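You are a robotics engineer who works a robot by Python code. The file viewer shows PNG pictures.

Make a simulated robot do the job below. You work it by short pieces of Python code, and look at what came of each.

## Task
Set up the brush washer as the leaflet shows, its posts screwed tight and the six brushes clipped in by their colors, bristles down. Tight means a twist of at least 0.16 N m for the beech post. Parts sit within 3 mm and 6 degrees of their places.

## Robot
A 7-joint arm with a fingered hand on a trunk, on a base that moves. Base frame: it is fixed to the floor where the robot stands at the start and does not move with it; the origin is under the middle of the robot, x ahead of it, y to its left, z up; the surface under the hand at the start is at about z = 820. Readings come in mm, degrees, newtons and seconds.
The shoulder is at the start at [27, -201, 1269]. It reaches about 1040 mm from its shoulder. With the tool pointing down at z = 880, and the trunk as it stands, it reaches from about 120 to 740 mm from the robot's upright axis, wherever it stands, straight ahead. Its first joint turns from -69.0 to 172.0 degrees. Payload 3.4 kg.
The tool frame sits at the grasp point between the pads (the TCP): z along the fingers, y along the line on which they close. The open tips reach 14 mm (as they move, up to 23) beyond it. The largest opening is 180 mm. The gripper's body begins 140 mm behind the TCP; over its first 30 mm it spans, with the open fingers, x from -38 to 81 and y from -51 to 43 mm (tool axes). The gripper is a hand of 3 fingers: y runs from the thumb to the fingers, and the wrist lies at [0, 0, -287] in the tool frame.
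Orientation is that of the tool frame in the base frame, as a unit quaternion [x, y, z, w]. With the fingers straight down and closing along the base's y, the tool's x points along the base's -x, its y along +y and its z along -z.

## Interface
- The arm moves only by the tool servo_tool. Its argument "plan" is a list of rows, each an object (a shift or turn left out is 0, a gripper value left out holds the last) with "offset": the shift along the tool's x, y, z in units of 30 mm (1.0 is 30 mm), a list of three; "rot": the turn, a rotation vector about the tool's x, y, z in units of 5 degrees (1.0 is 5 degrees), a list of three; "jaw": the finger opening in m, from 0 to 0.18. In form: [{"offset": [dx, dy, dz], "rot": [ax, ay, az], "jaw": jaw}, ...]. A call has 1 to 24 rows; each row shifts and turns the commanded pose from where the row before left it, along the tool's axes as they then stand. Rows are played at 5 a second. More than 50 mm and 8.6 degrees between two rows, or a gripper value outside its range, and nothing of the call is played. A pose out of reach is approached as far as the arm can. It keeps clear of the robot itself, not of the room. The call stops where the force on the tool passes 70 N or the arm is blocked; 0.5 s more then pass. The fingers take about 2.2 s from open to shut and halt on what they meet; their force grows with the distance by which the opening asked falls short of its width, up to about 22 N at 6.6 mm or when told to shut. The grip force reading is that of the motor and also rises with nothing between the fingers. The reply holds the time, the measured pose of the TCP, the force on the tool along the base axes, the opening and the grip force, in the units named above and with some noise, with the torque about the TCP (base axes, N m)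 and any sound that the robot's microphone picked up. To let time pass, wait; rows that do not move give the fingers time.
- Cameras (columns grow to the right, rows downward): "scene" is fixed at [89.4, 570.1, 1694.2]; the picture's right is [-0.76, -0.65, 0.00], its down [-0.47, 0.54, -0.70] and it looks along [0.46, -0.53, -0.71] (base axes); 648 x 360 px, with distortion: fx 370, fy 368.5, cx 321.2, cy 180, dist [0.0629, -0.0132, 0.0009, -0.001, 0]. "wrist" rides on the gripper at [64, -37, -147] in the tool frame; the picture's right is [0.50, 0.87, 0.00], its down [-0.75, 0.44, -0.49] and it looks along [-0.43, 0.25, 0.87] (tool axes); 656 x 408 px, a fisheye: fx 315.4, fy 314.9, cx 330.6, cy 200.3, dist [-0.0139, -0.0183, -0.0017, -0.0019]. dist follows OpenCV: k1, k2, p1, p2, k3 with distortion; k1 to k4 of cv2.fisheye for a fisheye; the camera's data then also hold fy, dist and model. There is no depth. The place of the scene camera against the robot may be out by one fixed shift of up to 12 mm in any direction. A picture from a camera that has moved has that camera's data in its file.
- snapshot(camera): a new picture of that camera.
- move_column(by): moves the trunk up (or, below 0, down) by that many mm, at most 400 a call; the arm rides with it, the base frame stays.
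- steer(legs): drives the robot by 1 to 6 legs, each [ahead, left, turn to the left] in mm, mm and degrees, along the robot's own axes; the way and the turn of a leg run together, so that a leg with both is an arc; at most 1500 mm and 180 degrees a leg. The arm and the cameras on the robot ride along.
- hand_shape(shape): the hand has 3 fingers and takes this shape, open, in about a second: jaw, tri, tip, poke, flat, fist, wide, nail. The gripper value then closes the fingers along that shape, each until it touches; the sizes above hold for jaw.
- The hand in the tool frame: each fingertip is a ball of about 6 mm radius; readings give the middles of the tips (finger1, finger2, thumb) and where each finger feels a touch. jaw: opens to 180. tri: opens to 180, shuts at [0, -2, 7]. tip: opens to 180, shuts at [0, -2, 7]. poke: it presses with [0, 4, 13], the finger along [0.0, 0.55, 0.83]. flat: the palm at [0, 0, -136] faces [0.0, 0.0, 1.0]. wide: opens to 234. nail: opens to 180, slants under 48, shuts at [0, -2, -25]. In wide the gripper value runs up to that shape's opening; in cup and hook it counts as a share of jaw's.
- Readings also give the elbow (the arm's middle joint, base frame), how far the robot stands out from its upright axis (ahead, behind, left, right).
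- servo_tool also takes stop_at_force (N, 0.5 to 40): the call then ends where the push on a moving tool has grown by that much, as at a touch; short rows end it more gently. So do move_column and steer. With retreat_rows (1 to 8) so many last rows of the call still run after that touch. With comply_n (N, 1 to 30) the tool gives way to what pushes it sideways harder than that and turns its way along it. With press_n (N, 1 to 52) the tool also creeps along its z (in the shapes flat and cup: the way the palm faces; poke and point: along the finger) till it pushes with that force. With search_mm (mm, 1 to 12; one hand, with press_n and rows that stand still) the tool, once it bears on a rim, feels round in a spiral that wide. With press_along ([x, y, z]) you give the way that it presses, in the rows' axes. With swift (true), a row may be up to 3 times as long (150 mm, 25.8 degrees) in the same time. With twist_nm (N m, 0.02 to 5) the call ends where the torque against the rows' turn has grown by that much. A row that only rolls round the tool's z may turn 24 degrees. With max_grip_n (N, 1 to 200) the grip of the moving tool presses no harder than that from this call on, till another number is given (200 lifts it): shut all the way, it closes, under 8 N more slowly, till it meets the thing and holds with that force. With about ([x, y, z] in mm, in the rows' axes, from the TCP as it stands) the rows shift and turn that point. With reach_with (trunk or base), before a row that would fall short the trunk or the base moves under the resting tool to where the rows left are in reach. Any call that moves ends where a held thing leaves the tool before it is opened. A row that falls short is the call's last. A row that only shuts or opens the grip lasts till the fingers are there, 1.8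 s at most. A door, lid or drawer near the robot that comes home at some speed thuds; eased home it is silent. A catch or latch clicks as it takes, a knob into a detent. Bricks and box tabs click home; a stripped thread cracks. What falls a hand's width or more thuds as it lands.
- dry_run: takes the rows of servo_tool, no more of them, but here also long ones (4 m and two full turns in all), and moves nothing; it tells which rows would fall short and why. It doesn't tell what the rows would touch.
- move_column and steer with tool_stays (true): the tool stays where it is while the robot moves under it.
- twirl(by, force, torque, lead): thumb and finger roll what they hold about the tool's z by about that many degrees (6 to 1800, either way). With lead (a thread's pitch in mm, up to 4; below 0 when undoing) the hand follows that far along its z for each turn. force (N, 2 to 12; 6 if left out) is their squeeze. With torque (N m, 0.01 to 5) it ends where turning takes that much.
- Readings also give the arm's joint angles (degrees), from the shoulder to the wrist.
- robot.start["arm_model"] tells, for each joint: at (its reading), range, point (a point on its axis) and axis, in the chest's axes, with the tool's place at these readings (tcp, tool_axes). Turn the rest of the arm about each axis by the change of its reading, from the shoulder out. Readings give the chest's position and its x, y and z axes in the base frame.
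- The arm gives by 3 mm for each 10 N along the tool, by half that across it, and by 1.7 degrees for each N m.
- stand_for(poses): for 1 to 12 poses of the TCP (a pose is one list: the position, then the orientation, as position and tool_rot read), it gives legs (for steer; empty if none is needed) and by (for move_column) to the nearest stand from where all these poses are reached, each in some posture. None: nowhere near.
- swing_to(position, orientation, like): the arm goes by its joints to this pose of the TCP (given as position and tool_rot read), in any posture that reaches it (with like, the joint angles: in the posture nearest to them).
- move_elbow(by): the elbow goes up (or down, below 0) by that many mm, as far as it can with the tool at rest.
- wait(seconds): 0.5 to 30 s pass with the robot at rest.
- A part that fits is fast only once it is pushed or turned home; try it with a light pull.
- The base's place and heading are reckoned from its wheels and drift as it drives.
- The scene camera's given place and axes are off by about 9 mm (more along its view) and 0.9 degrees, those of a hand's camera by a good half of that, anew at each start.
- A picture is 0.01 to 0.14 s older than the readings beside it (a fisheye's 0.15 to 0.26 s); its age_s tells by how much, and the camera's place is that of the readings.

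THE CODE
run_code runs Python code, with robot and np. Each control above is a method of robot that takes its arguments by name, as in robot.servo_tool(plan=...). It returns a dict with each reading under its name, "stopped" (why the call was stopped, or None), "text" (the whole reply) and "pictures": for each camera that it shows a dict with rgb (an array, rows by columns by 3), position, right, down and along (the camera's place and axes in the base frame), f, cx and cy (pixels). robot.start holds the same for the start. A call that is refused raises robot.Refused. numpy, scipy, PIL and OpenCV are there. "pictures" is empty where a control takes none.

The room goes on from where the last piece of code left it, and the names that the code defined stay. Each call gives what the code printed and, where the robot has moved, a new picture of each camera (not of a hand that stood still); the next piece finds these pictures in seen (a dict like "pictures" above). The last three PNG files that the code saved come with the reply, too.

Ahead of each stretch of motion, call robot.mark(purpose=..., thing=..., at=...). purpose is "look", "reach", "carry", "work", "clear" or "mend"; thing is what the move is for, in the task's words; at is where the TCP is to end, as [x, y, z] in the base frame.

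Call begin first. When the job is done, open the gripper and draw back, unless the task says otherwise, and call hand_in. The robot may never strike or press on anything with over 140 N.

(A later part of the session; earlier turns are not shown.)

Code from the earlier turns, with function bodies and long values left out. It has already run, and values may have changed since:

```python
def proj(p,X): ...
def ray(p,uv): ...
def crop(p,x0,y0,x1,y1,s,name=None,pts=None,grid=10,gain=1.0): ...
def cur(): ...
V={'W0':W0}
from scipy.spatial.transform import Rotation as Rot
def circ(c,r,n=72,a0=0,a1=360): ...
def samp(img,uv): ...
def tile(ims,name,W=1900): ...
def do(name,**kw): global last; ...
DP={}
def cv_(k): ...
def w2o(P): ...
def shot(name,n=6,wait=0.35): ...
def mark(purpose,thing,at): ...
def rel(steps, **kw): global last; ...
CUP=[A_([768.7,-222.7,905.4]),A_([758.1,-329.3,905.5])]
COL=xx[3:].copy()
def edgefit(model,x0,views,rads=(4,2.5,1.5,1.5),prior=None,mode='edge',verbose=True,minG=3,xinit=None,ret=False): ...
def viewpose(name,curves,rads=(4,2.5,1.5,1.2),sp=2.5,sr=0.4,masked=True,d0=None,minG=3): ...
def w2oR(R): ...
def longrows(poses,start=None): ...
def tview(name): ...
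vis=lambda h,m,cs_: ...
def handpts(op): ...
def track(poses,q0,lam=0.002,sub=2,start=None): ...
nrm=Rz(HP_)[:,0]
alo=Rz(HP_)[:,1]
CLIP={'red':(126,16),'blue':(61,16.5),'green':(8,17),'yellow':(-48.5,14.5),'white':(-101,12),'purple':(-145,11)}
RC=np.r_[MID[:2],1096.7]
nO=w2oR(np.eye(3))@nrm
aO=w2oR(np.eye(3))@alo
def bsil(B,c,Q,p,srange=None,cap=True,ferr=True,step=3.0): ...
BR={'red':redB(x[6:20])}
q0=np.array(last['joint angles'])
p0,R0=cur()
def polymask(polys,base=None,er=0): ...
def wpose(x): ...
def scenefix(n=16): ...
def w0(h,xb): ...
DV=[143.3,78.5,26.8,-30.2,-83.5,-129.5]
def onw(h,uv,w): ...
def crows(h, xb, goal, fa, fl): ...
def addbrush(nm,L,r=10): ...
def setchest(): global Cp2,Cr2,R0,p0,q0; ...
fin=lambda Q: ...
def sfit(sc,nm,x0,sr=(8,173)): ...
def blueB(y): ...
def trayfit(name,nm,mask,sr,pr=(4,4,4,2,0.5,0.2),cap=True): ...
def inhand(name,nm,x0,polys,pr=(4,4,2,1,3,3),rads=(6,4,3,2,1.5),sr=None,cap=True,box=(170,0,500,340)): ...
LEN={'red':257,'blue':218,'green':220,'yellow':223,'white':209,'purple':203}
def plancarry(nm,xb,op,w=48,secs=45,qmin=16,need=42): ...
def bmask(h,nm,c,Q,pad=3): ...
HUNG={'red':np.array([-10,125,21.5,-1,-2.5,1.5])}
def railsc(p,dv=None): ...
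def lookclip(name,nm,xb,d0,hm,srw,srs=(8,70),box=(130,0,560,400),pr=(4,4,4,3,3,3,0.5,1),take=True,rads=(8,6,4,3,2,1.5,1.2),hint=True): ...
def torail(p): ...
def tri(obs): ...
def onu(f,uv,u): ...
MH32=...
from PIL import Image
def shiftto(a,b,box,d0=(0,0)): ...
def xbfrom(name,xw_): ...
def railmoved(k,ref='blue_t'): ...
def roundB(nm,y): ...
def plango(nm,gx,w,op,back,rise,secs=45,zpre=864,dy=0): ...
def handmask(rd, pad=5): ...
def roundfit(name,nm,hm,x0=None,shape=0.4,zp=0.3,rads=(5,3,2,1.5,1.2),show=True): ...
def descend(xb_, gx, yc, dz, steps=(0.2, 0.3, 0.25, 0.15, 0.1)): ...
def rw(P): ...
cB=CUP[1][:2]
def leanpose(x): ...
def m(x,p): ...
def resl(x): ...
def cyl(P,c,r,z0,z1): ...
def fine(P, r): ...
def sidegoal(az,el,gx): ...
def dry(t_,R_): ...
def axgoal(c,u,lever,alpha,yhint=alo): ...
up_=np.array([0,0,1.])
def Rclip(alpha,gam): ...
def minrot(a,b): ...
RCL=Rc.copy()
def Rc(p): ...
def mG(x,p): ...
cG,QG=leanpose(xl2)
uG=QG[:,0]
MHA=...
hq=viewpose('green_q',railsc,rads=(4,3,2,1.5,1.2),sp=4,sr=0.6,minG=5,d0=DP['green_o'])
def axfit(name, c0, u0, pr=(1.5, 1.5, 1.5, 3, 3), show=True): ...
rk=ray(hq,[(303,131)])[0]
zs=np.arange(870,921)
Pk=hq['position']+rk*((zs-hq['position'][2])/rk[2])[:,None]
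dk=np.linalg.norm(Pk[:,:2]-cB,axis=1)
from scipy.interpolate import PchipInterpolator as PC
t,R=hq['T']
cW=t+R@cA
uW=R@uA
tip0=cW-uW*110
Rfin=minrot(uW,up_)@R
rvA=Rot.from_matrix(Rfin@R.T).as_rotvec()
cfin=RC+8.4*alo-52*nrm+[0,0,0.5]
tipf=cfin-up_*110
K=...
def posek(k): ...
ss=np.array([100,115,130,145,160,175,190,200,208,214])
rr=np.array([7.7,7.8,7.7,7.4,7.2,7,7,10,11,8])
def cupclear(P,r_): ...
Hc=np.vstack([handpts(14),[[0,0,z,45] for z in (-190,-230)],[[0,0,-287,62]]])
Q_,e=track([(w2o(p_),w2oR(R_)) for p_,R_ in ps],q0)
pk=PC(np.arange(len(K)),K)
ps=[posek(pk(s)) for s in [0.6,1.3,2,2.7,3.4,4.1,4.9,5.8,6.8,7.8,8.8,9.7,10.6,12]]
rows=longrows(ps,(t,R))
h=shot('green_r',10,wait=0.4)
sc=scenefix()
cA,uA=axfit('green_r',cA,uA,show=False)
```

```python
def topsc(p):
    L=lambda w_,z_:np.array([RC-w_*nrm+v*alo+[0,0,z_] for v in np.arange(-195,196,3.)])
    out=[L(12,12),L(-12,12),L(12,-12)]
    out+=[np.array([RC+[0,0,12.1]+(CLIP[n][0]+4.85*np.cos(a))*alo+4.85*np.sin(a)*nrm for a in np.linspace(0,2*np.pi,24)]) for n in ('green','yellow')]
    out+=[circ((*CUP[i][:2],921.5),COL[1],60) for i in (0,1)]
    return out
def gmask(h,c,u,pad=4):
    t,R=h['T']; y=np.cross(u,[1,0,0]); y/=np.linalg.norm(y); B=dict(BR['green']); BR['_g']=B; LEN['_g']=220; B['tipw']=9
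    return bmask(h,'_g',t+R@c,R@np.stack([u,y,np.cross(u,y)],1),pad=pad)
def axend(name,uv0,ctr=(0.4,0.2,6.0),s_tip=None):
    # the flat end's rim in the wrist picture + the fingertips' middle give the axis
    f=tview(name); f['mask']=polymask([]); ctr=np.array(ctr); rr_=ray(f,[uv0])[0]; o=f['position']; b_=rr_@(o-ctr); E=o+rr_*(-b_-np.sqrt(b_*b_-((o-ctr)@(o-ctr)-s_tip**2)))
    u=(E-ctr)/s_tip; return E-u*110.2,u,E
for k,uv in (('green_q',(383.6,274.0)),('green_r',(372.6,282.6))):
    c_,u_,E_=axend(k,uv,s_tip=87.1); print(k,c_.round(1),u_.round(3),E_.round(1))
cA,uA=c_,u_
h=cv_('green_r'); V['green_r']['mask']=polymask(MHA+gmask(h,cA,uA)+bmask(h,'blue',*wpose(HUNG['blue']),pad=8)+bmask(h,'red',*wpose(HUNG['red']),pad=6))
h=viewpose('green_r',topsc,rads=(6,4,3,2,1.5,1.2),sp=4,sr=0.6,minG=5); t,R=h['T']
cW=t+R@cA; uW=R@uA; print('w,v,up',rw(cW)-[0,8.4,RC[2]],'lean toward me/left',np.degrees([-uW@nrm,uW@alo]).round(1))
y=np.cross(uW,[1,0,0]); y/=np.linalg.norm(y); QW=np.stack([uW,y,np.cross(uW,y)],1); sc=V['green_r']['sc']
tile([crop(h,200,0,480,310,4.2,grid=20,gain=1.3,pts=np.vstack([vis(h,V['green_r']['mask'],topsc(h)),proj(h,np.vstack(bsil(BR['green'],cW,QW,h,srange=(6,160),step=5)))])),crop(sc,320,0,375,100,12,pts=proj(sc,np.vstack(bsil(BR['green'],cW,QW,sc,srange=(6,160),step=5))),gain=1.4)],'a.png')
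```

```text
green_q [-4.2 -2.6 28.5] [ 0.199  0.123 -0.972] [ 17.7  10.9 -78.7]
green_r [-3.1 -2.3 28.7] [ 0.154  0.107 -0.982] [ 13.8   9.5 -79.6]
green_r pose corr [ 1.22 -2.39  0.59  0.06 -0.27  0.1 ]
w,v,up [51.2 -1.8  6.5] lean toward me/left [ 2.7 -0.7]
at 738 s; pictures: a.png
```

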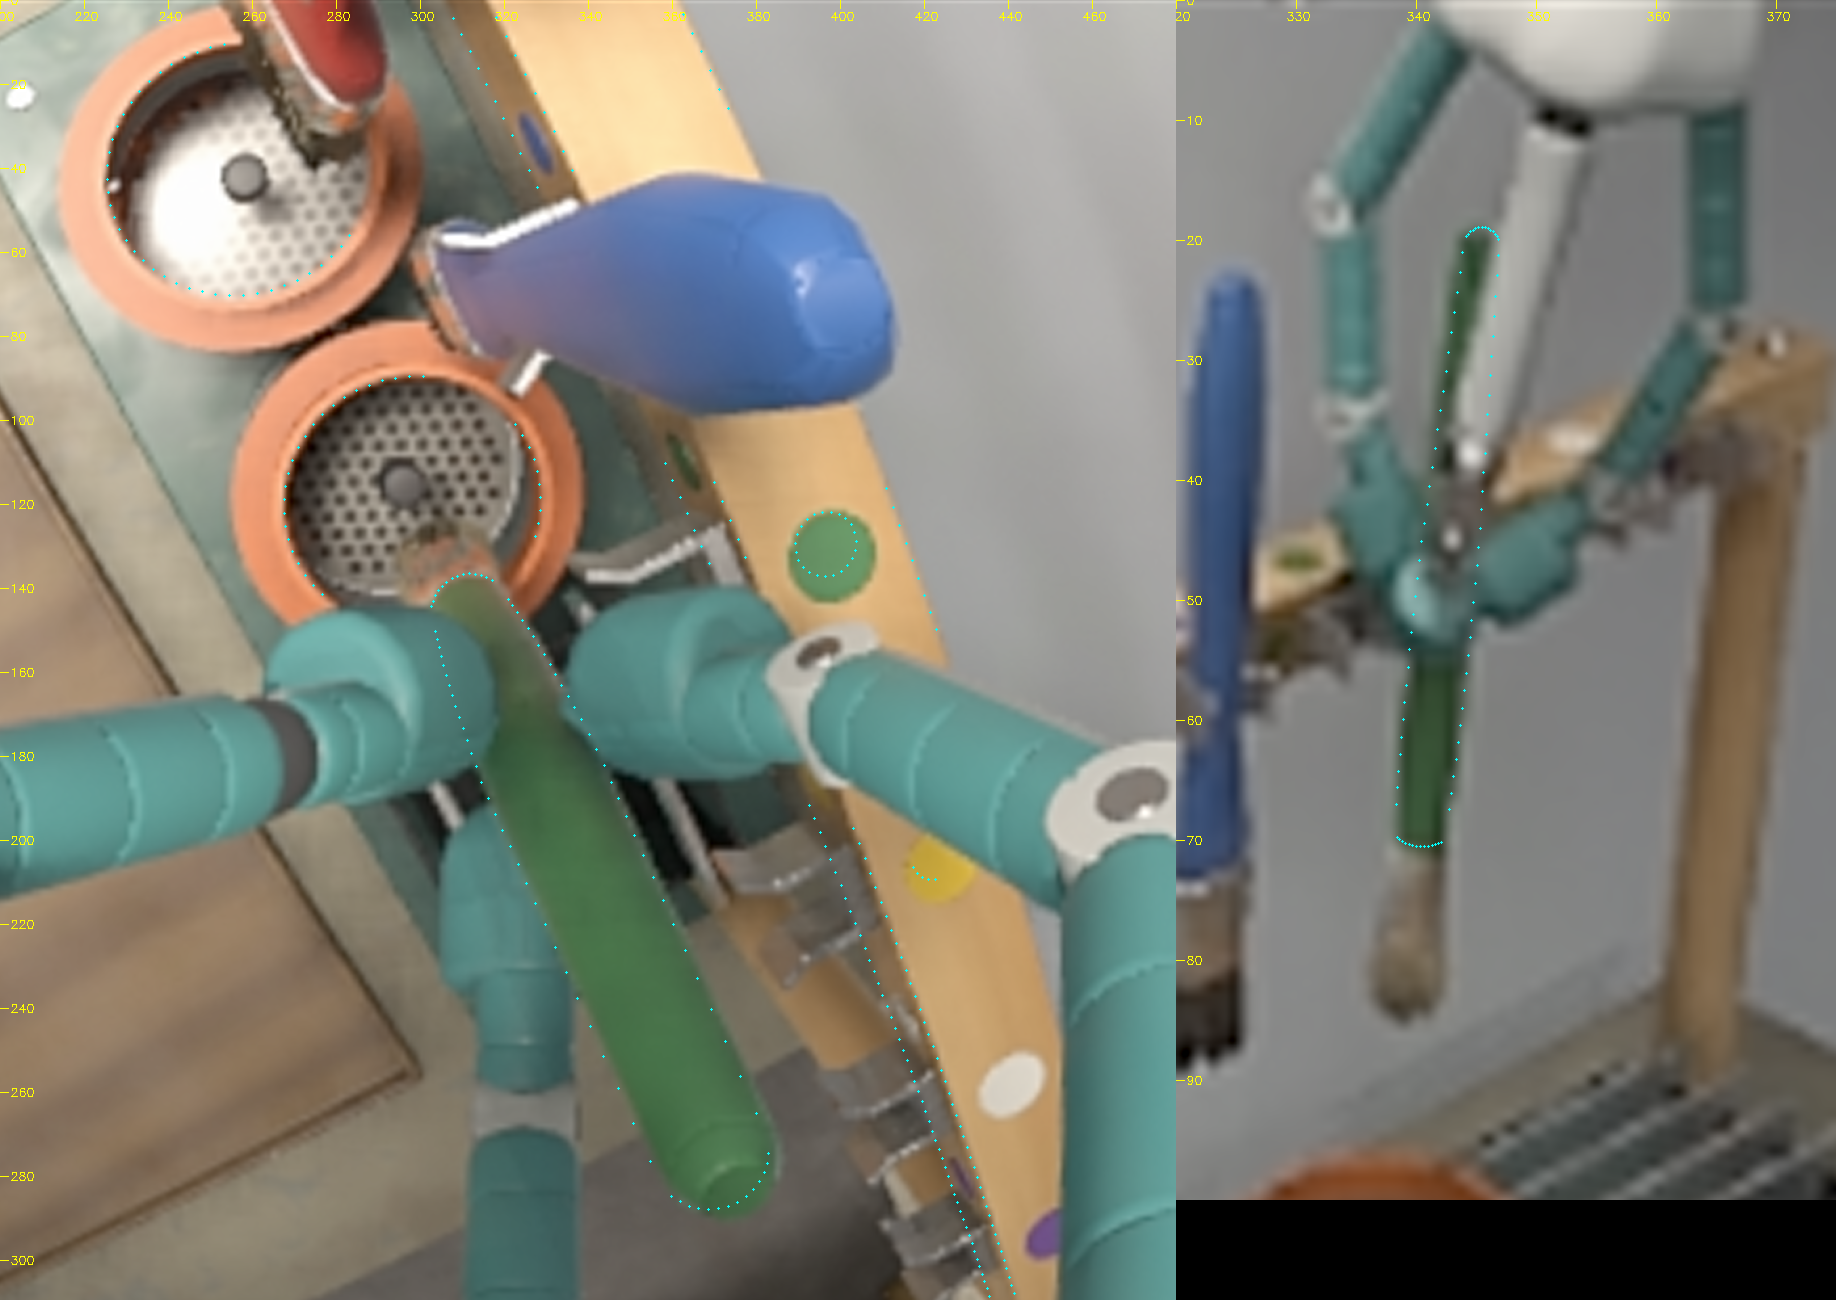

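```python
def topsc(p):
    L=lambda w_,z_:np.array([RC-w_*nrm+v*alo+[0,0,z_] for v in np.arange(-195,196,3.)])
    out=[L(12,12),L(-12,12),L(12,-12)]
    out+=[np.array([RC+[0,0,12.1]+(CLIP[n][0]+RDOT*np.cos(a))*alo+RDOT*np.sin(a)*nrm for a in np.linspace(0,2*np.pi,30)]) for n in ('green','yellow')]
    out+=[np.array([RC-12.2*nrm+(v+4.85*np.cos(a))*alo+[0,0,4.85*np.sin(a)] for a in np.linspace(0,2*np.pi,20)]) for v in DV[1:3]]
    out+=[circ((*CUP[i][:2],921.5),COL[1],60) for i in (0,1)]
    return out
# top dots from the front views
hm_=cv_('green_m'); hm_['mask']=V['green_m']['mask']=polymask(MH32)
dm=lambda x,p:[np.array([RC+[0,0,12.1]+(x[i]+x[2]*np.cos(a))*alo+(x[3]+x[2]*np.sin(a))*nrm for a in np.linspace(0,2*np.pi,30)]) for i in (0,1)]
xd=edgefit(dm,[8.4,-47.7,6.5,0],[hm_],rads=(3,2,1.5),prior=[2,2,1,1]); RDOT=xd[2]
def ferrow(sc,c,u):
    # scene row of the handle/ferrule border and of the handle's top, measured along the projected axis
    s=np.arange(-8,180,0.25); uv=proj(sc,c+np.outer(110.2-s,u)); img=np.asarray(sc['rgb'],np.float32); a=np.mean([samp(img,(uv+[dx,0])[None])[0] for dx in (-0.6,0,0.6)],0); g=a[:,1]-(a[:,0]+a[:,2])/2; L=a.mean(1); out=[]
    for lo,hi,v in ((-7,10,g),(152,178,a[:,0])):
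        m_=(s>lo)&(s<hi); d=np.gradient(v)[m_]; w_=np.where(np.abs(s[m_]-s[m_][d.argmax()])<3.5,np.maximum(d,0),0)**2; out.append((w_*s[m_]).sum()/w_.sum())
    return np.round(out,1)
for k,x_ in (('green_i',[-1.6,4.9,49.5,0,-1.6,1.0]),('green_k',[-0.2,7.7,24.6,0,-1,0.7]),('green_l',[0.8,7.9,25.2,0,-2.3,2.0])):
    c_,Q_=wpose(np.array(x_)); s0=dict(V[k]['sc']); s0['position']=np.array(V['green_a']['sc']['position']); print(k,ferrow(s0,c_,Q_[:,0]))
def looktop(name,uv0,d0,s_tip=87.1,take=True):
    if take: shot(name,10,wait=0.4)
    if d0 is not None: DP[name]=np.array(d0)
    h=cv_(name); sc=V[name].get('sc') or scenefix(); sc['position']=np.array(V['green_a']['sc']['position']); V[name]['sc']=sc
    c_,u_,E_=axend(name,uv0,s_tip=s_tip)
    V[name]['mask']=polymask(MHA+gmask(h,c_,u_)+bmask(h,'blue',*wpose(HUNG['blue']),pad=8)+bmask(h,'red',*wpose(HUNG['red']),pad=6))
    h=viewpose(name,topsc,rads=(5,4,3,2,1.5,1.2),sp=4,sr=0.6,minG=5,d0=d0); t,R=h['T']; cW=t+R@c_; uW=R@u_
    print('w,v,up',(rw(cW)-[0,8.4,RC[2]]).round(1),'lean toward me/left',np.degrees([-uW@nrm,uW@alo]).round(1),'scene s of top/ferrule',ferrow(sc,cW,uW),'in hand',c_.round(1),u_.round(3))
    y=np.cross(uW,[1,0,0]); y/=np.linalg.norm(y); QW=np.stack([uW,y,np.cross(uW,y)],1); uv=proj(sc,cW)[0].round()
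    tile([crop(h,200,0,480,310,4.2,grid=20,gain=1.3,pts=np.vstack([vis(h,V[name]['mask'],topsc(h)),proj(h,np.vstack(bsil(BR['green'],cW,QW,h,srange=(6,160),step=5))),[uv0]])),crop(sc,uv[0]-27,0,uv[0]+28,100,12,pts=proj(sc,np.vstack(bsil(BR['green'],cW,QW,sc,srange=(6,160),step=5))),gain=1.4)],'a.png')
    return h,c_,u_
h,cA,uA=looktop('green_r',(372.6,282.6),[1,-2.5,-2,0,-0.2,0],take=False)
```

```text
[  7.76 -48.38   6.95   0.39] n 54 med 0.2
green_i [  0.6 166.4]
green_k [  0.4 166.6]
green_l [  0.2 166.4]
green_r pose corr [ 1.68 -0.32 -0.44 -0.38 -0.21 -0.01]
w,v,up [51.   0.1  5.5] lean toward me/left [ 2.6 -0.3] scene s of top/ferrule [ -1.6 168.2] in hand [-3.1 -2.3 28.7] [ 0.154  0.107 -0.982]
at 738 s; pictures: a.png
```

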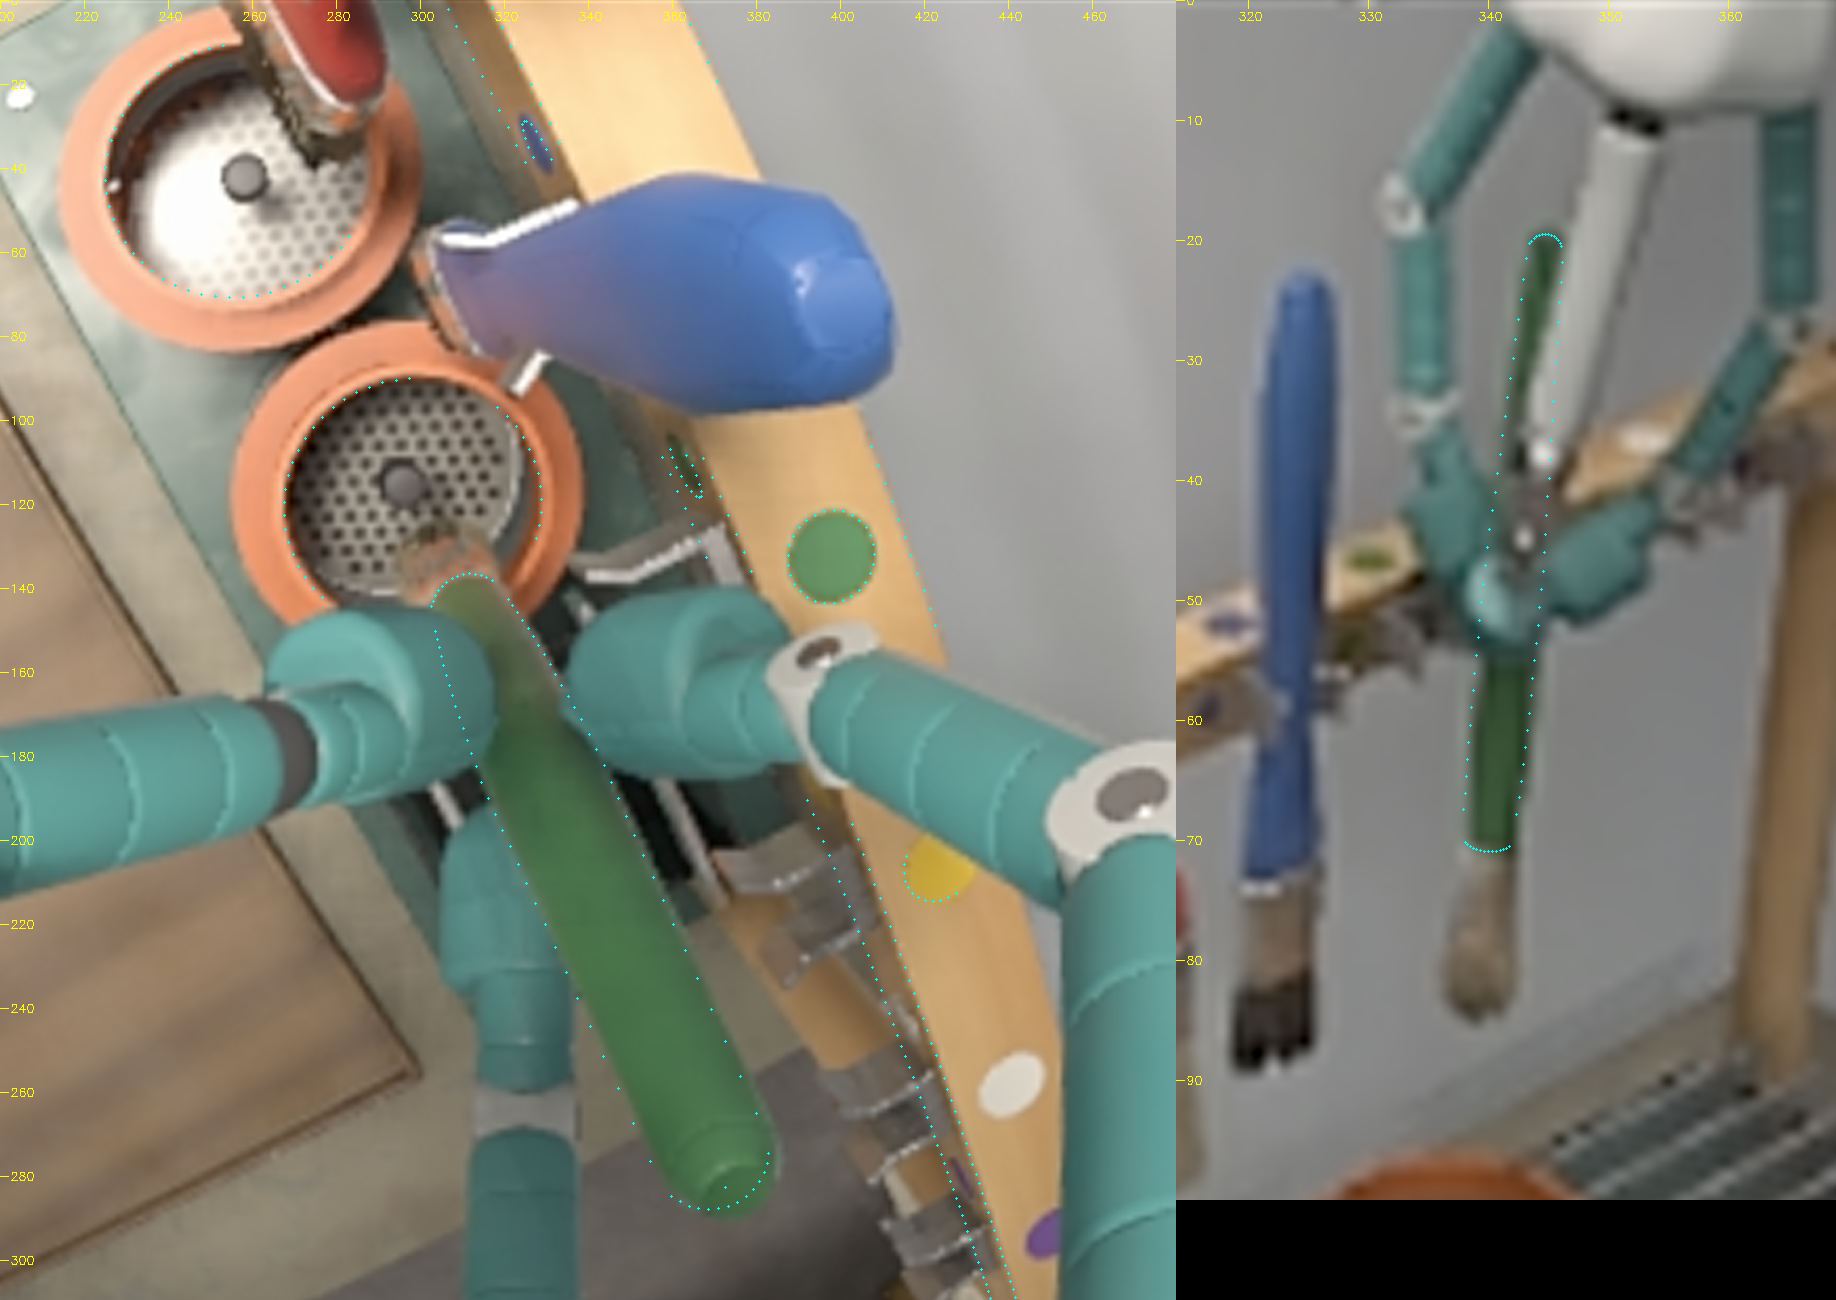

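```python
t,R=h['T']; cW=t+R@cA; cg=RC+8.4*alo-27.5*nrm+[0,0,0.7]; d=cg-cW; da=nrm*(d@nrm); print(d.round(1))
rv=alo*np.radians(0.8); ps=[]
for a,b in zip(np.cumsum([.1,.22,.26,.22,.14,.06]),[.45,.85,1,1,1,1]):
    Rk=Rot.from_rotvec(rv*b).as_matrix()@R; ps.append((cW+da*a+(d-da)*b-Rk@cA,Rk))
rows=longrows(ps,(t,R)); print(robot.dry_run(plan=rows)['text'][:60])
mark('mend','green brush',w2o(ps[-1][0]))
r=do('servo_tool',plan=rows+[{},{}],stop_at_force=2.5)
h,cA,uA=looktop('green_s',(372.6,282.6),DP['green_r'])
```

```text
[23.4 -2.4 -4.8]
every row is in reach
fingertips at the last pose, as now be
t 740.0 stopped: None | pos [770.4, -327.4, 1126.4] z [ 0.219 -0.012 -0.976] y [ 0.479 -0.87   0.119] F [0.5, 0.0, -0.9] T [-0.02, -0.02, 0.02] open 15.4 gf 6.3
   q [83.9, 40.7, -36.8, 46.6, -129.6, 105.5, -131.0] tips [[10.7, 6.2, 6.7], [-10.1, 5.6, 5.2], [0.1, -11.0, 6.1]]
    {'mean force': [-0.29, 0.51, 0.08], 'touch': [[6.7, 4.9, 5.7], [-5.6, 3.5, 7.6], [0.7, -6.9, 6.5]], "joints allow a turn about the tool's z of": [310.0, -40.0]}
scene shift [ 0.45 -1.64]
green_s pose corr [ 0.71 -0.77 -1.95 -0.31 -0.08 -0.09]
w,v,up [27.1  0.2 -1.3] lean toward me/left [ 2.  -0.1] scene s of top/ferrule [ -1.7 169. ] in hand [-3.1 -2.3 28.7] [ 0.154  0.107 -0.982]
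at 740 s; pictures: scene, wrist, a.png
```

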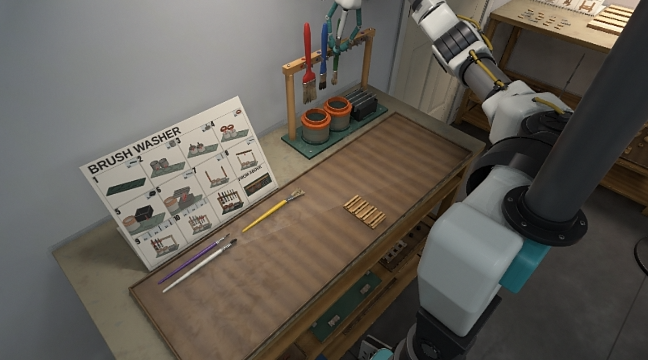

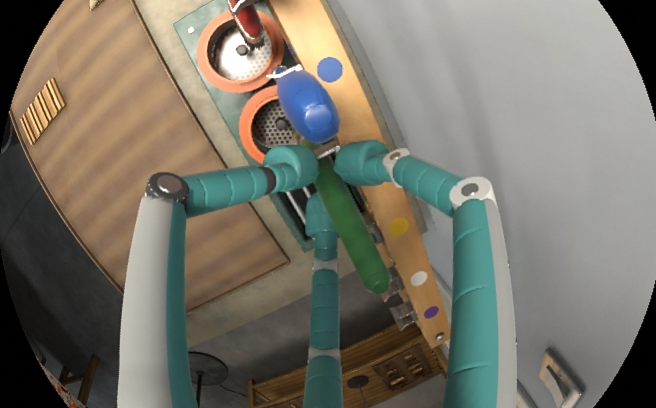

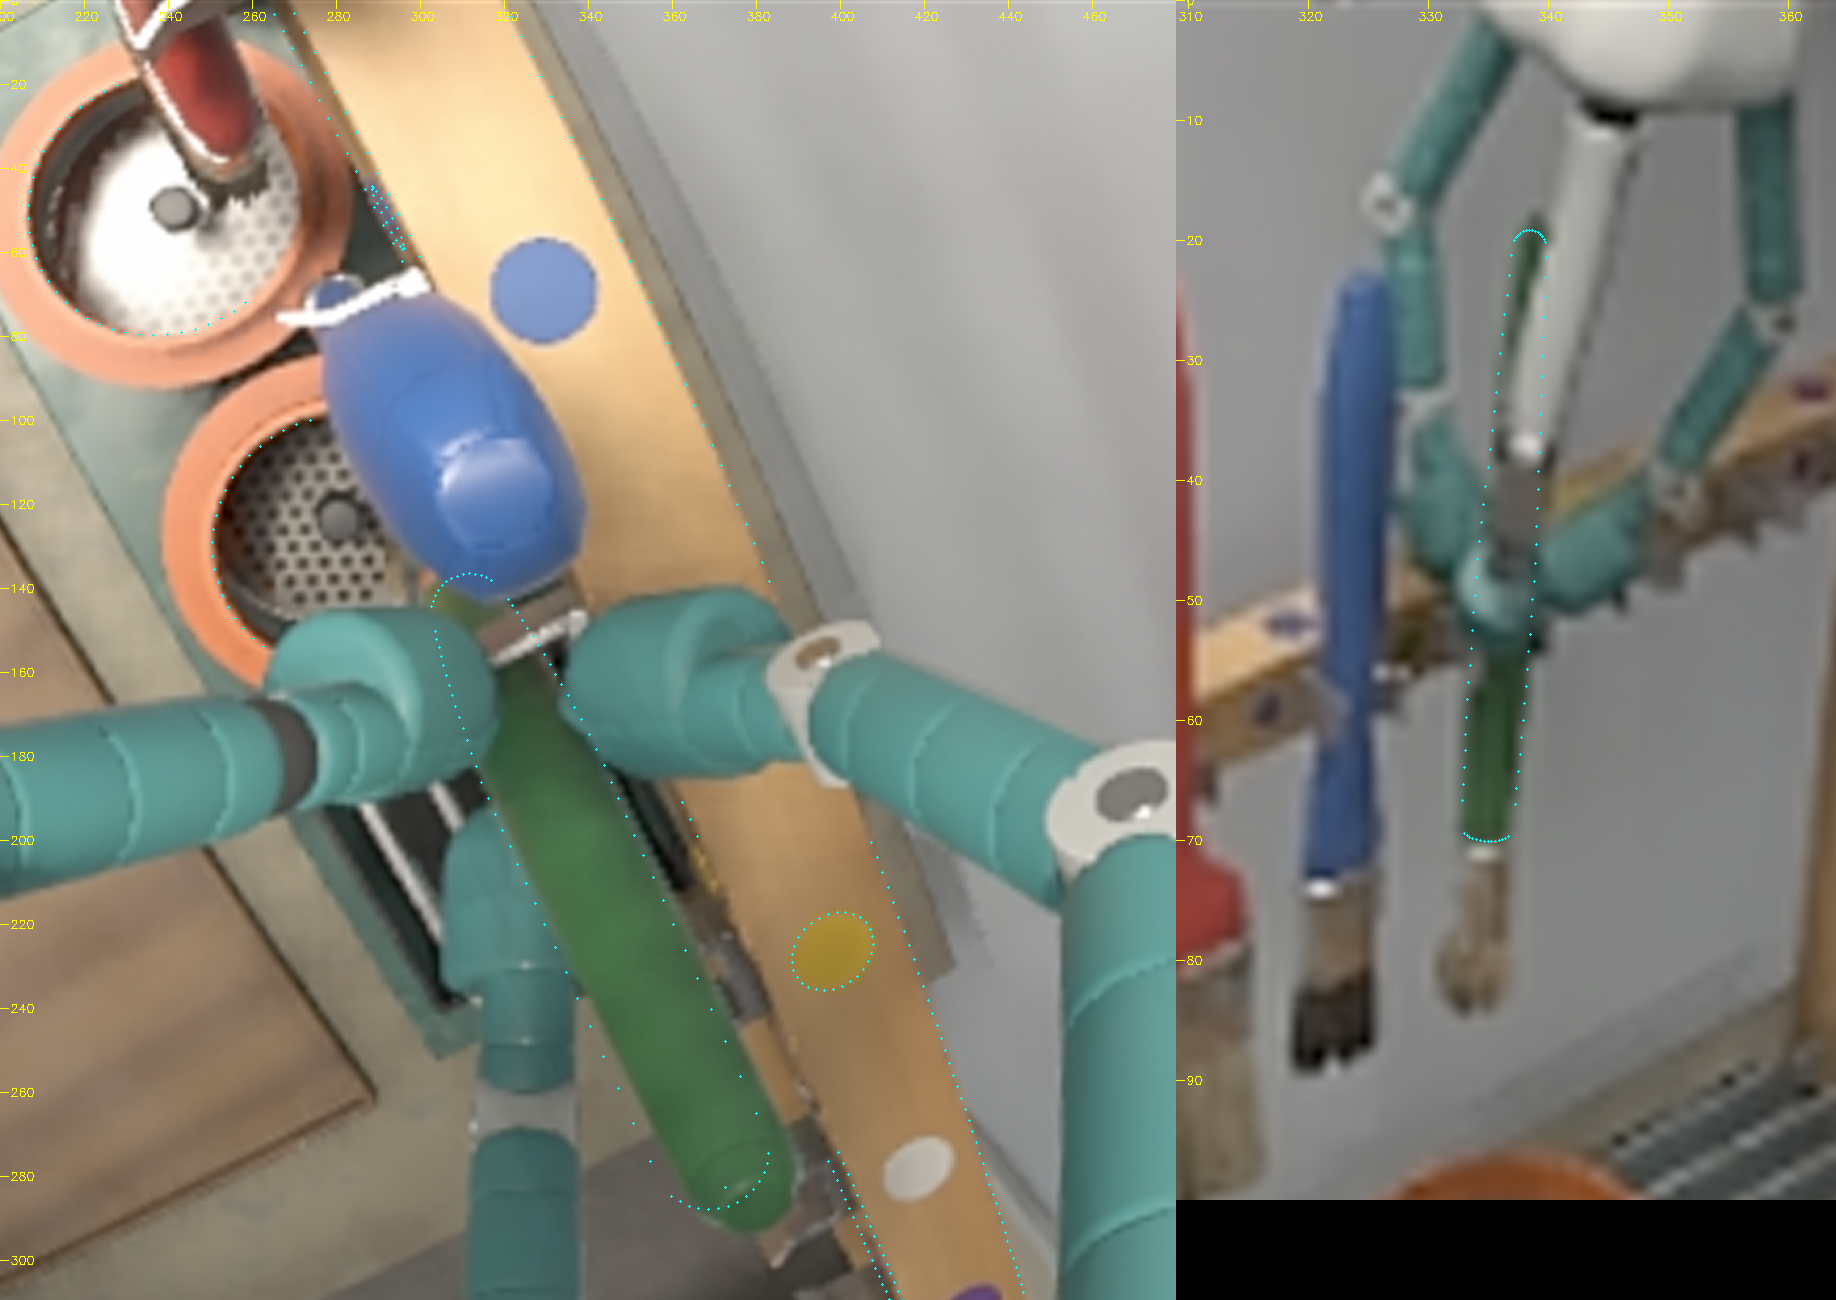

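```python
h,cA,uA=looktop('green_s',(378.6,285.8),DP['green_s'],s_tip=84.8,take=False)
b=V['green_s']['sc']['rgb']
for k in ('green_j','green_k','green_l'):
    a=V[k]['sc']['rgb']; print(k,shiftto(a,b,(329,64,339,76)),shiftto(a,b,(328,76,339,87)))
tile([crop(V[k]['sc'],324,55,344,90,20,grid=5,gain=1.5) for k in ('green_j','green_k','green_l','green_s')],'a.png')
```

```text
green_s pose corr [ 0.74 -0.89 -2.1  -0.28 -0.06 -0.1 ]
w,v,up [27.4  1.5 -3.7] lean toward me/left [ 1.2 -3.3] scene s of top/ferrule [ -2.6 164.5] in hand [-2.9 -3.8 30.9] [ 0.132  0.159 -0.978]
green_j (array([0.02983904, 0.82545844]), np.float64(6.635499180034065)) (array([-0.62610362,  0.88542745]), np.float64(9.237836855721564))
green_k (array([0.28604481, 0.82883944]), np.float64(6.7200387187633694)) (array([-0.30972223,  0.13138842]), np.float64(8.494505290497631))
green_l (array([0.40156242, 0.73529156]), np.float64(7.531867830565609)) (array([-0.03417727,  0.04019444]), np.float64(5.655905573853393))
at 740 s; pictures: a.png
```

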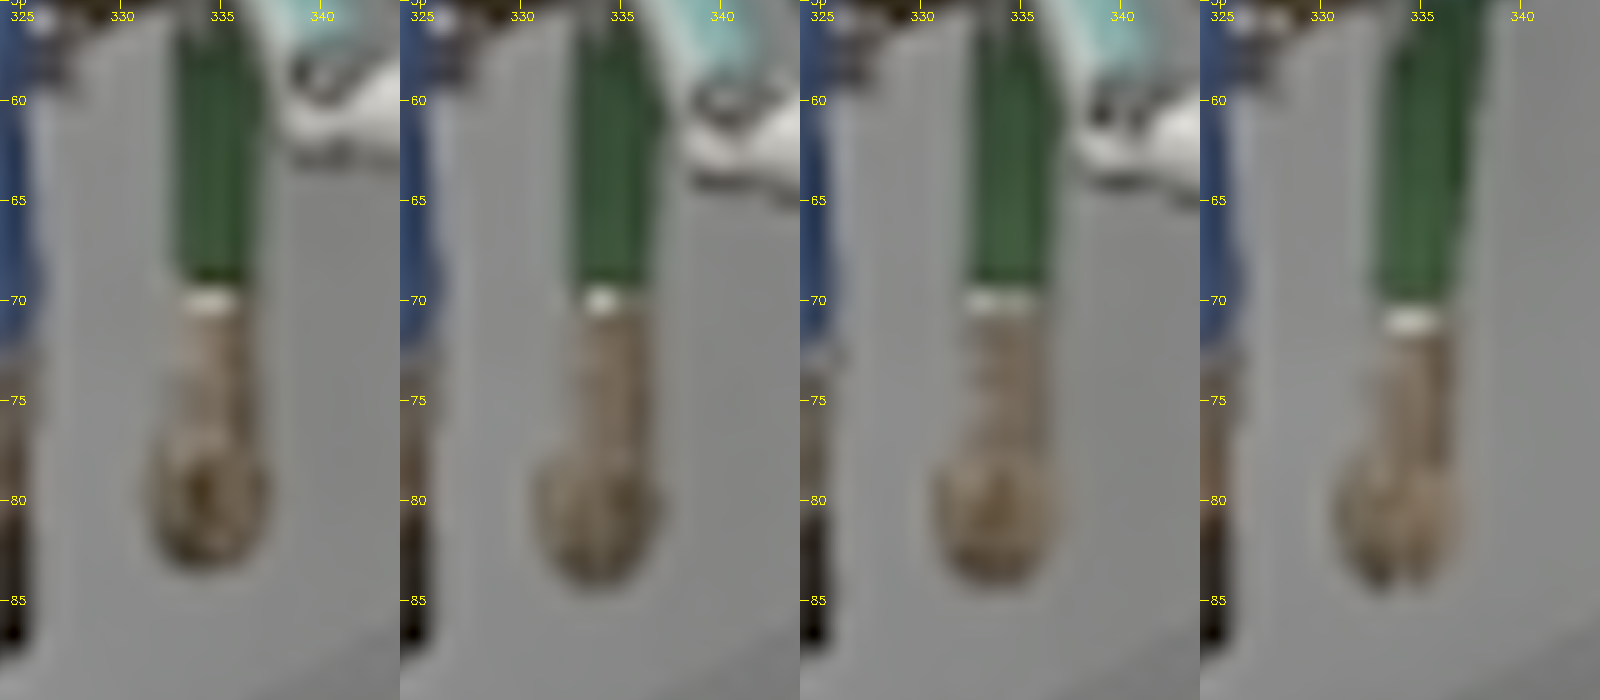

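```python
t,R=h['T']; sc=V['green_s']['sc']
refs={'green_j':[1.7,8.1,24.0,0,-2.1,-0.4],'green_k':[-0.2,7.7,24.6,0,-1,0.7],'green_l':[0.8,7.9,25.2,0,-2.3,2.0]}
for st in (84,85,86,87,88,89,90):
    c_,u_,E_=axend('green_s',(378.6,285.8),s_tip=st); cW=t+R@c_; uW=R@u_; out=[]
    for k,x_ in refs.items():
        c0_,Q0_=wpose(np.array(x_)); out.append(np.r_[(proj(sc,cW-uW*54)-proj(sc,c0_-Q0_[:,0]*54))[0],(proj(sc,cW-uW*97)-proj(sc,c0_-Q0_[:,0]*97))[0]].round(2))
    print(st,(rw(cW)-[0,8.4,RC[2]]).round(1),np.degrees([-uW@nrm,uW@alo]).round(1),*out,'top',proj(sc,cW+uW*108).round(1))
print('observed j .03 .83 -.63 .89 | k .29 .83 -.31 .13 | l .40 .74 -.03 .04')
f=tview('green_s'); c_,u_,E_=axend('green_s',(378.6,285.8),s_tip=87); y=np.cross(u_,[1,0,0]); y/=np.linalg.norm(y); z=np.cross(u_,y)
ring=lambda s,r_:np.array([E_-u_*s+r_*(np.cos(a)*y+np.sin(a)*z) for a in np.linspace(0,6.28,24)])
tile([crop(f,355,260,400,300,16,pts=proj(f,np.vstack([ring(0,2.6),ring(5,4.4)])),gain=1.6,grid=5),crop(tview('green_q'),358,250,403,290,16,gain=1.6,grid=5),crop(sc,330,10,346,34,26,gain=1.6,grid=2)],'a.png')
```

```text
84 [27.3  1.8 -4.5] [ 1.2 -3.9] [-1.33  2.34 -2.48  2.3 ] [-1.08  1.8  -1.89  1.78] [-1.18  1.73 -1.99  1.5 ] top [[339.4  20.6]]
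85 [27.4  1.4 -3.5] [ 1.2 -3.1] [-1.08  1.98 -2.12  1.9 ] [-0.83  1.43 -1.53  1.38] [-0.93  1.37 -1.63  1.1 ] top [[339.2  20.3]]
86 [27.4  1.1 -2.5] [ 1.2 -2.4] [-0.85  1.61 -1.77  1.5 ] [-0.59  1.07 -1.18  0.98] [-0.69  1.   -1.28  0.69] top [[339.  20.]]
87 [27.4  0.8 -1.5] [ 1.2 -1.7] [-0.62  1.25 -1.45  1.1 ] [-0.37  0.7  -0.86  0.58] [-0.47  0.64 -0.96  0.3 ] top [[338.8  19.8]]
88 [27.4  0.5 -0.5] [ 1.2 -1.1] [-0.41  0.89 -1.13  0.7 ] [-0.15  0.34 -0.54  0.18] [-0.26  0.28 -0.64 -0.1 ] top [[338.6  19.5]]
89 [27.5  0.2  0.4] [ 1.1 -0.4] [-0.2   0.53 -0.84  0.31] [ 0.05 -0.01 -0.25 -0.21] [-0.05 -0.08 -0.35 -0.49] top [[338.4  19.3]]
90 [27.5  0.   1.4] [1.1 0.2] [-0.01  0.18 -0.55 -0.08] [ 0.24 -0.37  0.04 -0.6 ] [ 0.14 -0.43 -0.06 -0.88] top [[338.2  19. ]]
observed j .03 .83 -.63 .89 | k .29 .83 -.31 .13 | l .40 .74 -.03 .04
at 740 s; pictures: a.png
```

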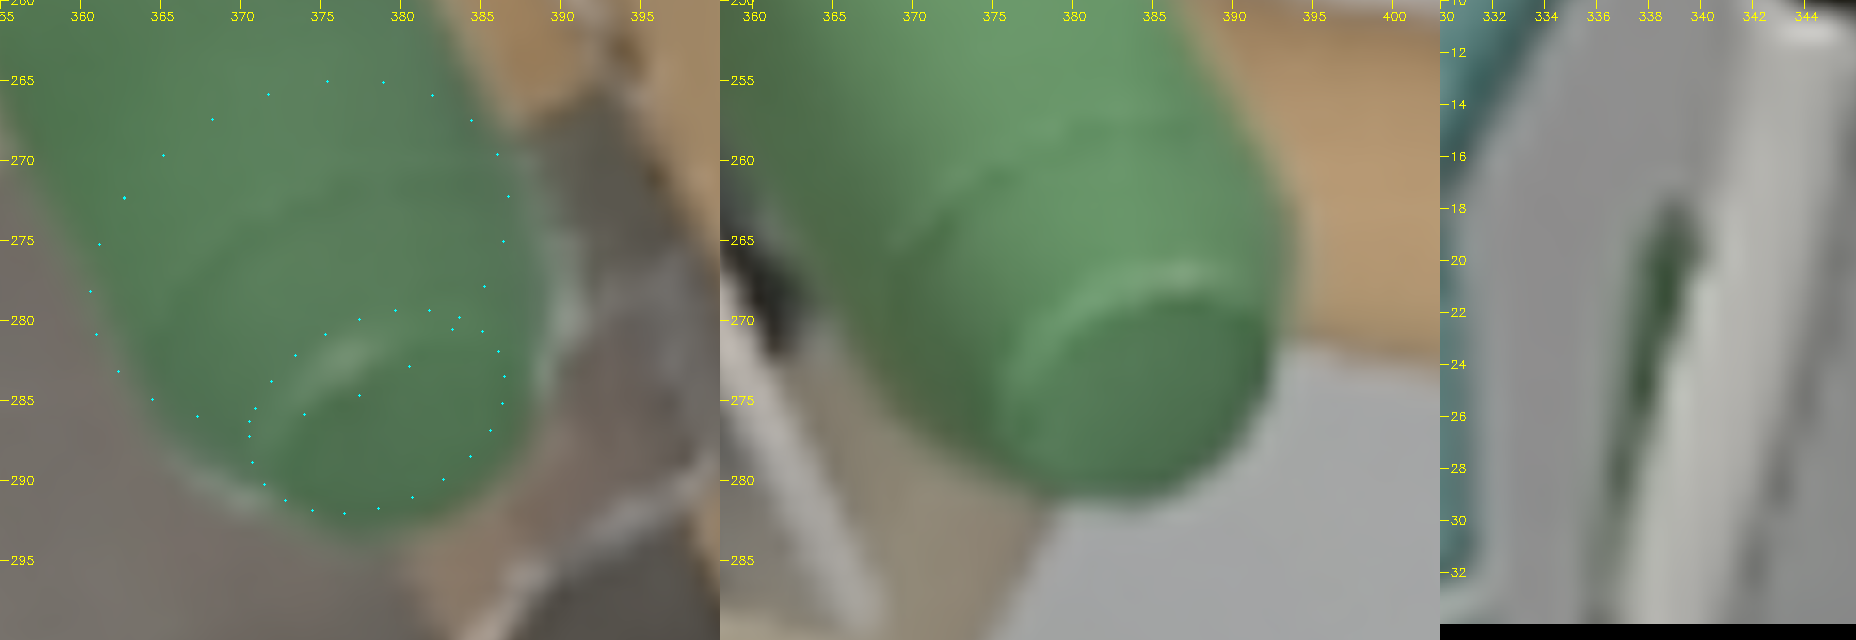

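```python
setchest(); mark('mend','green brush',p0+nO*4.6+[0,0,1.3])
r=rel([nO*0.5+aO*0.4+[0,0,1.0],nO*1.0+[0,0,0.3],nO*0.9,nO*0.8,nO*0.7,nO*0.7,[0,0,0],[0,0,0],[0,0,0]],stop_at_force=2)
h=shot('green_t',10,wait=0.4); sc=scenefix(); V['green_t']['sc']=sc; b=sc['rgb']
a=V['green_l']['sc']['rgb']; print(shiftto(a,b,(329,64,339,76)),shiftto(a,b,(328,76,339,87)))
tile([crop(h,270,100,430,310,5.5,grid=10,gain=1.4),crop(sc,315,0,360,95,12,gain=1.4)],'a.png')
```

```text
t 742.0 stopped: stopped in row 7: the force on the tool changed by as much as was asked; the commanded pose now lies on the row's line, as far along as the tool got | pos [773.0, -326.8, 1125.3] z [ 0.219 -0.012 -0.976] y [ 0.479 -0.87   0.119] F [-1.4, 0.5, 0.2] T [-0.01, 0.07, 0.05] open 14.7 gf 6.7
   q [84.6, 40.1, -37.1, 45.2, -129.9, 105.1, -131.5] tips [[10.4, 5.4, 6.2], [-10.7, 4.9, 6.5], [0.1, -11.0, 6.1]]
    {'touch': [[5.2, 3.5, 6.6], [-7.0, 3.2, 7.7], [0.0, -7.3, 7.3]], "joints allow a turn about the tool's z of": [310.0, -40.0], 'heard': 'snap', 'stopped in row 7': "the force on the tool changed by as much as was asked; the commanded pose now lies on the row's line, as far along as the tool got"}
scene shift [ 0.34 -1.84]
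(array([-0.36572461, -0.23985622]), np.float64(7.709801007001819)) (array([-0.91476047, -0.67081517]), np.float64(8.028733376930873))
at 742 s; pictures: scene, wrist, a.png
```

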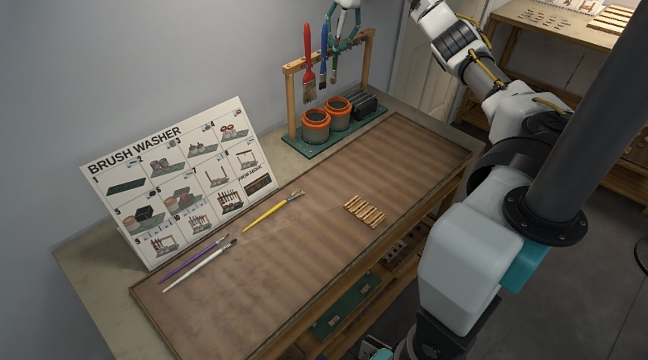

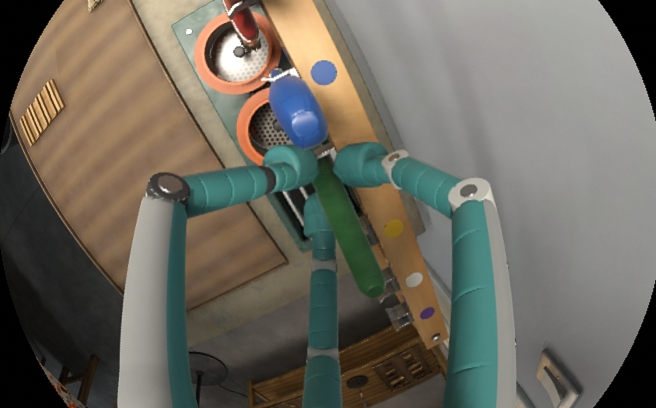

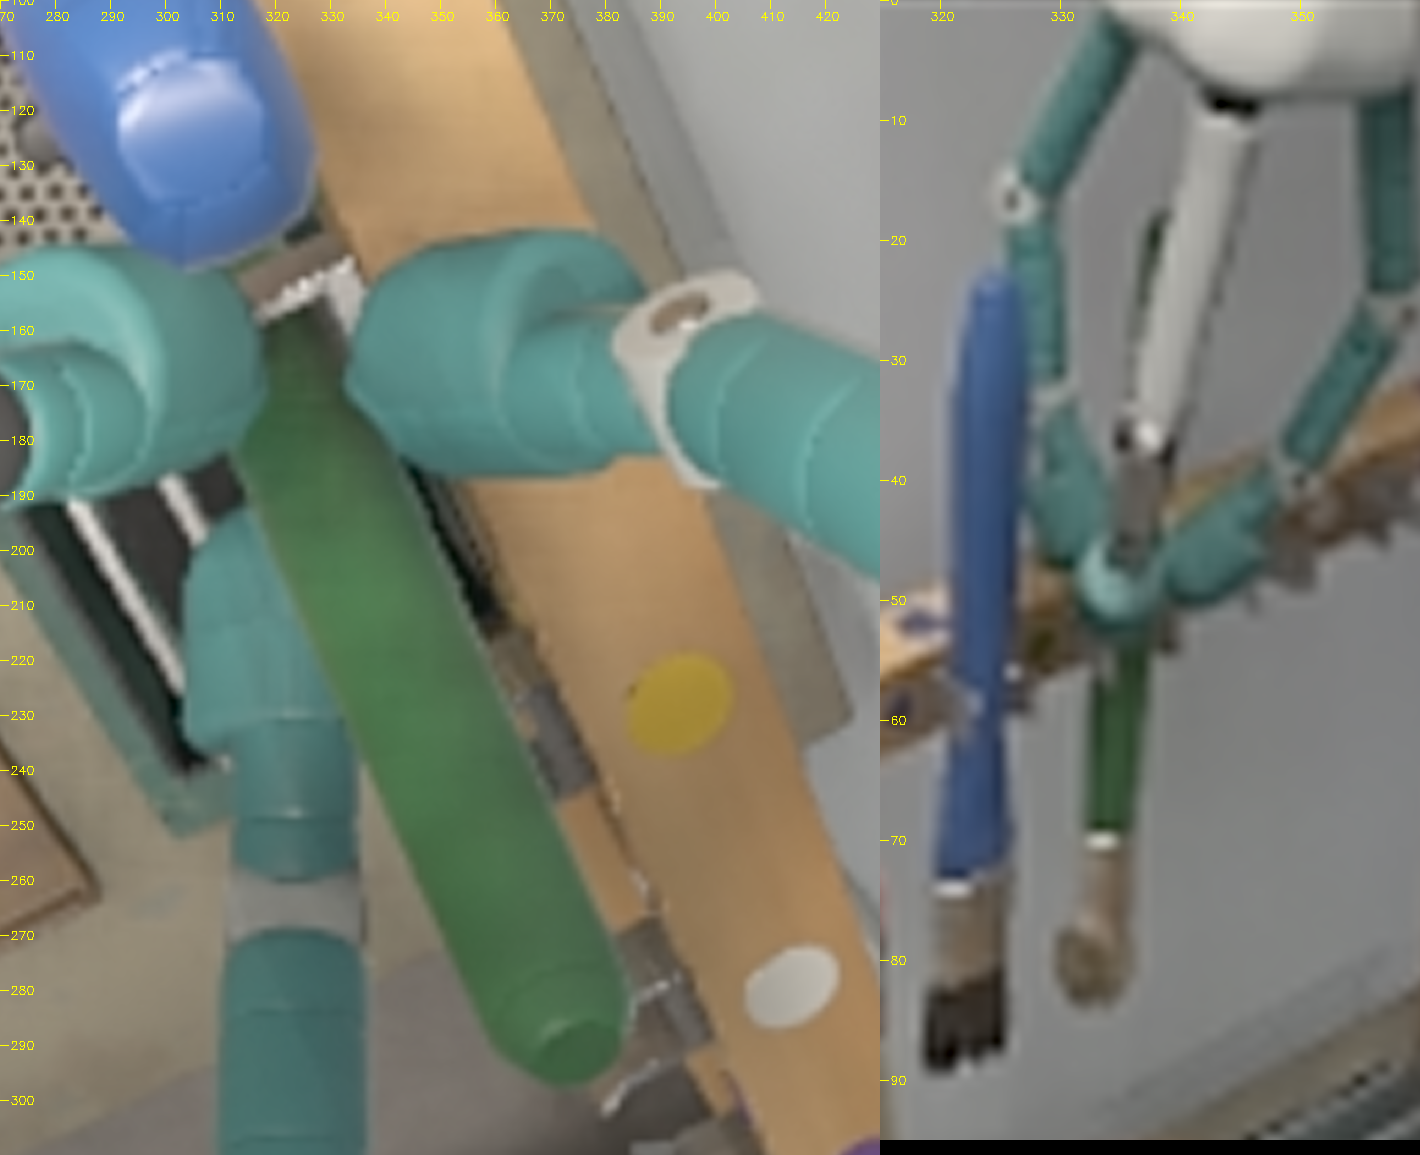

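```python
mark('clear','green brush',cur()[0])
r=do('servo_tool',plan=[{'jaw':0.008},{},{},{}],max_grip_n=2)
h=shot('green_u',6,wait=0.4); sc=scenefix(); V['green_u']['sc']=sc; b=sc['rgb']
a=V['green_t']['sc']['rgb']; print(shiftto(a,b,(329,64,339,76)),shiftto(a,b,(328,76,339,87)))
```

```text
t 743.2 stopped: None | pos [772.8, -327.0, 1125.6] z [ 0.219 -0.012 -0.976] y [ 0.479 -0.87   0.119] F [-2.5, 0.2, -0.3] T [0.0, 0.0, -0.05] open 14.8 gf 2.4
   q [84.6, 40.1, -37.1, 45.3, -129.9, 105.2, -131.5] tips [[11.7, 6.3, 6.2], [-11.7, 6.1, 7.7], [-0.3, -13.6, 7.4]]
    {'mean force': [-1.61, 0.01, 0.26], 'touch': [[5.4, 3.0, 5.9], [-6.1, 4.7, 7.5], [0.0, -8.0, 8.0]], "joints allow a turn about the tool's z of": [310.0, -40.0]}
scene shift [ 0.34 -1.72]
(array([-0.05771256,  0.02577178]), np.float64(3.136455719844199)) (array([-0.04327257,  0.01422772]), np.float64(1.6872198264602443))
at 743 s; pictures: scene, wrist
```

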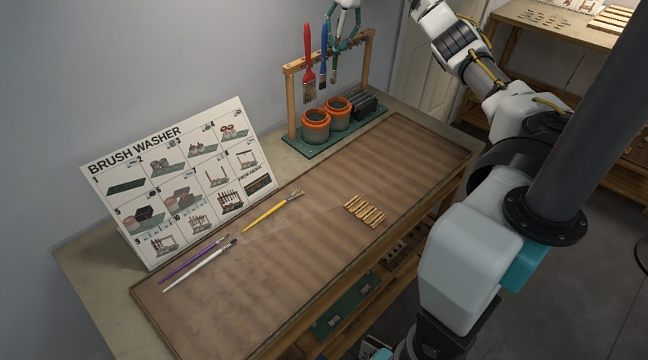

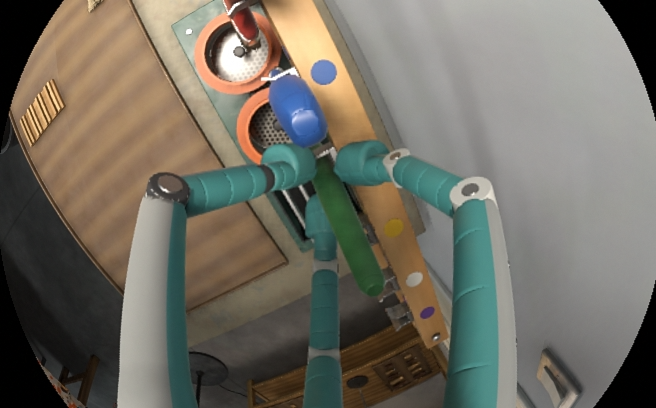

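```python
r=do('servo_tool',plan=[{'jaw':0.034}],max_grip_n=6.5)
h=shot('green_v',8,wait=0.4); sc=scenefix(); V['green_v']['sc']=sc; b=sc['rgb']
a=V['green_t']['sc']['rgb']; print(shiftto(a,b,(329,64,339,76)),shiftto(a,b,(328,76,339,87))); railmoved('green_v')
tile([crop(h,200,60,460,330,4.2,grid=20,gain=1.4),crop(sc,310,0,365,95,12,gain=1.4)],'a.png')
```

```text
t 744.5 stopped: None | pos [773.2, -326.8, 1125.5] z [ 0.219 -0.012 -0.976] y [ 0.479 -0.87   0.119] F [0.1, -0.7, -1.1] T [0.02, 0.04, 0.0] open 34.0 gf 0.0
   q [84.6, 40.1, -37.1, 45.3, -129.9, 105.2, -131.5] tips [[20.3, 11.1, 6.5], [-19.5, 11.1, 6.7], [-0.3, -23.2, 6.6]]
    {'mean force': [-0.34, -0.03, 0.17], "joints allow a turn about the tool's z of": [310.0, -40.0], 'heard': 'pop, thud'}
scene shift [ 0.42 -1.75]
(array([ 5.6       , -1.83348992]), np.float64(25.533452995128705)) (array([3.0511523 , 0.09817123]), np.float64(20.795665597099404))
rail L [-0.01 -0.  ] rail R [-0.04 -0.04] blue top [ 0.3  -0.25]
at 745 s; pictures: scene, wrist, a.png
```

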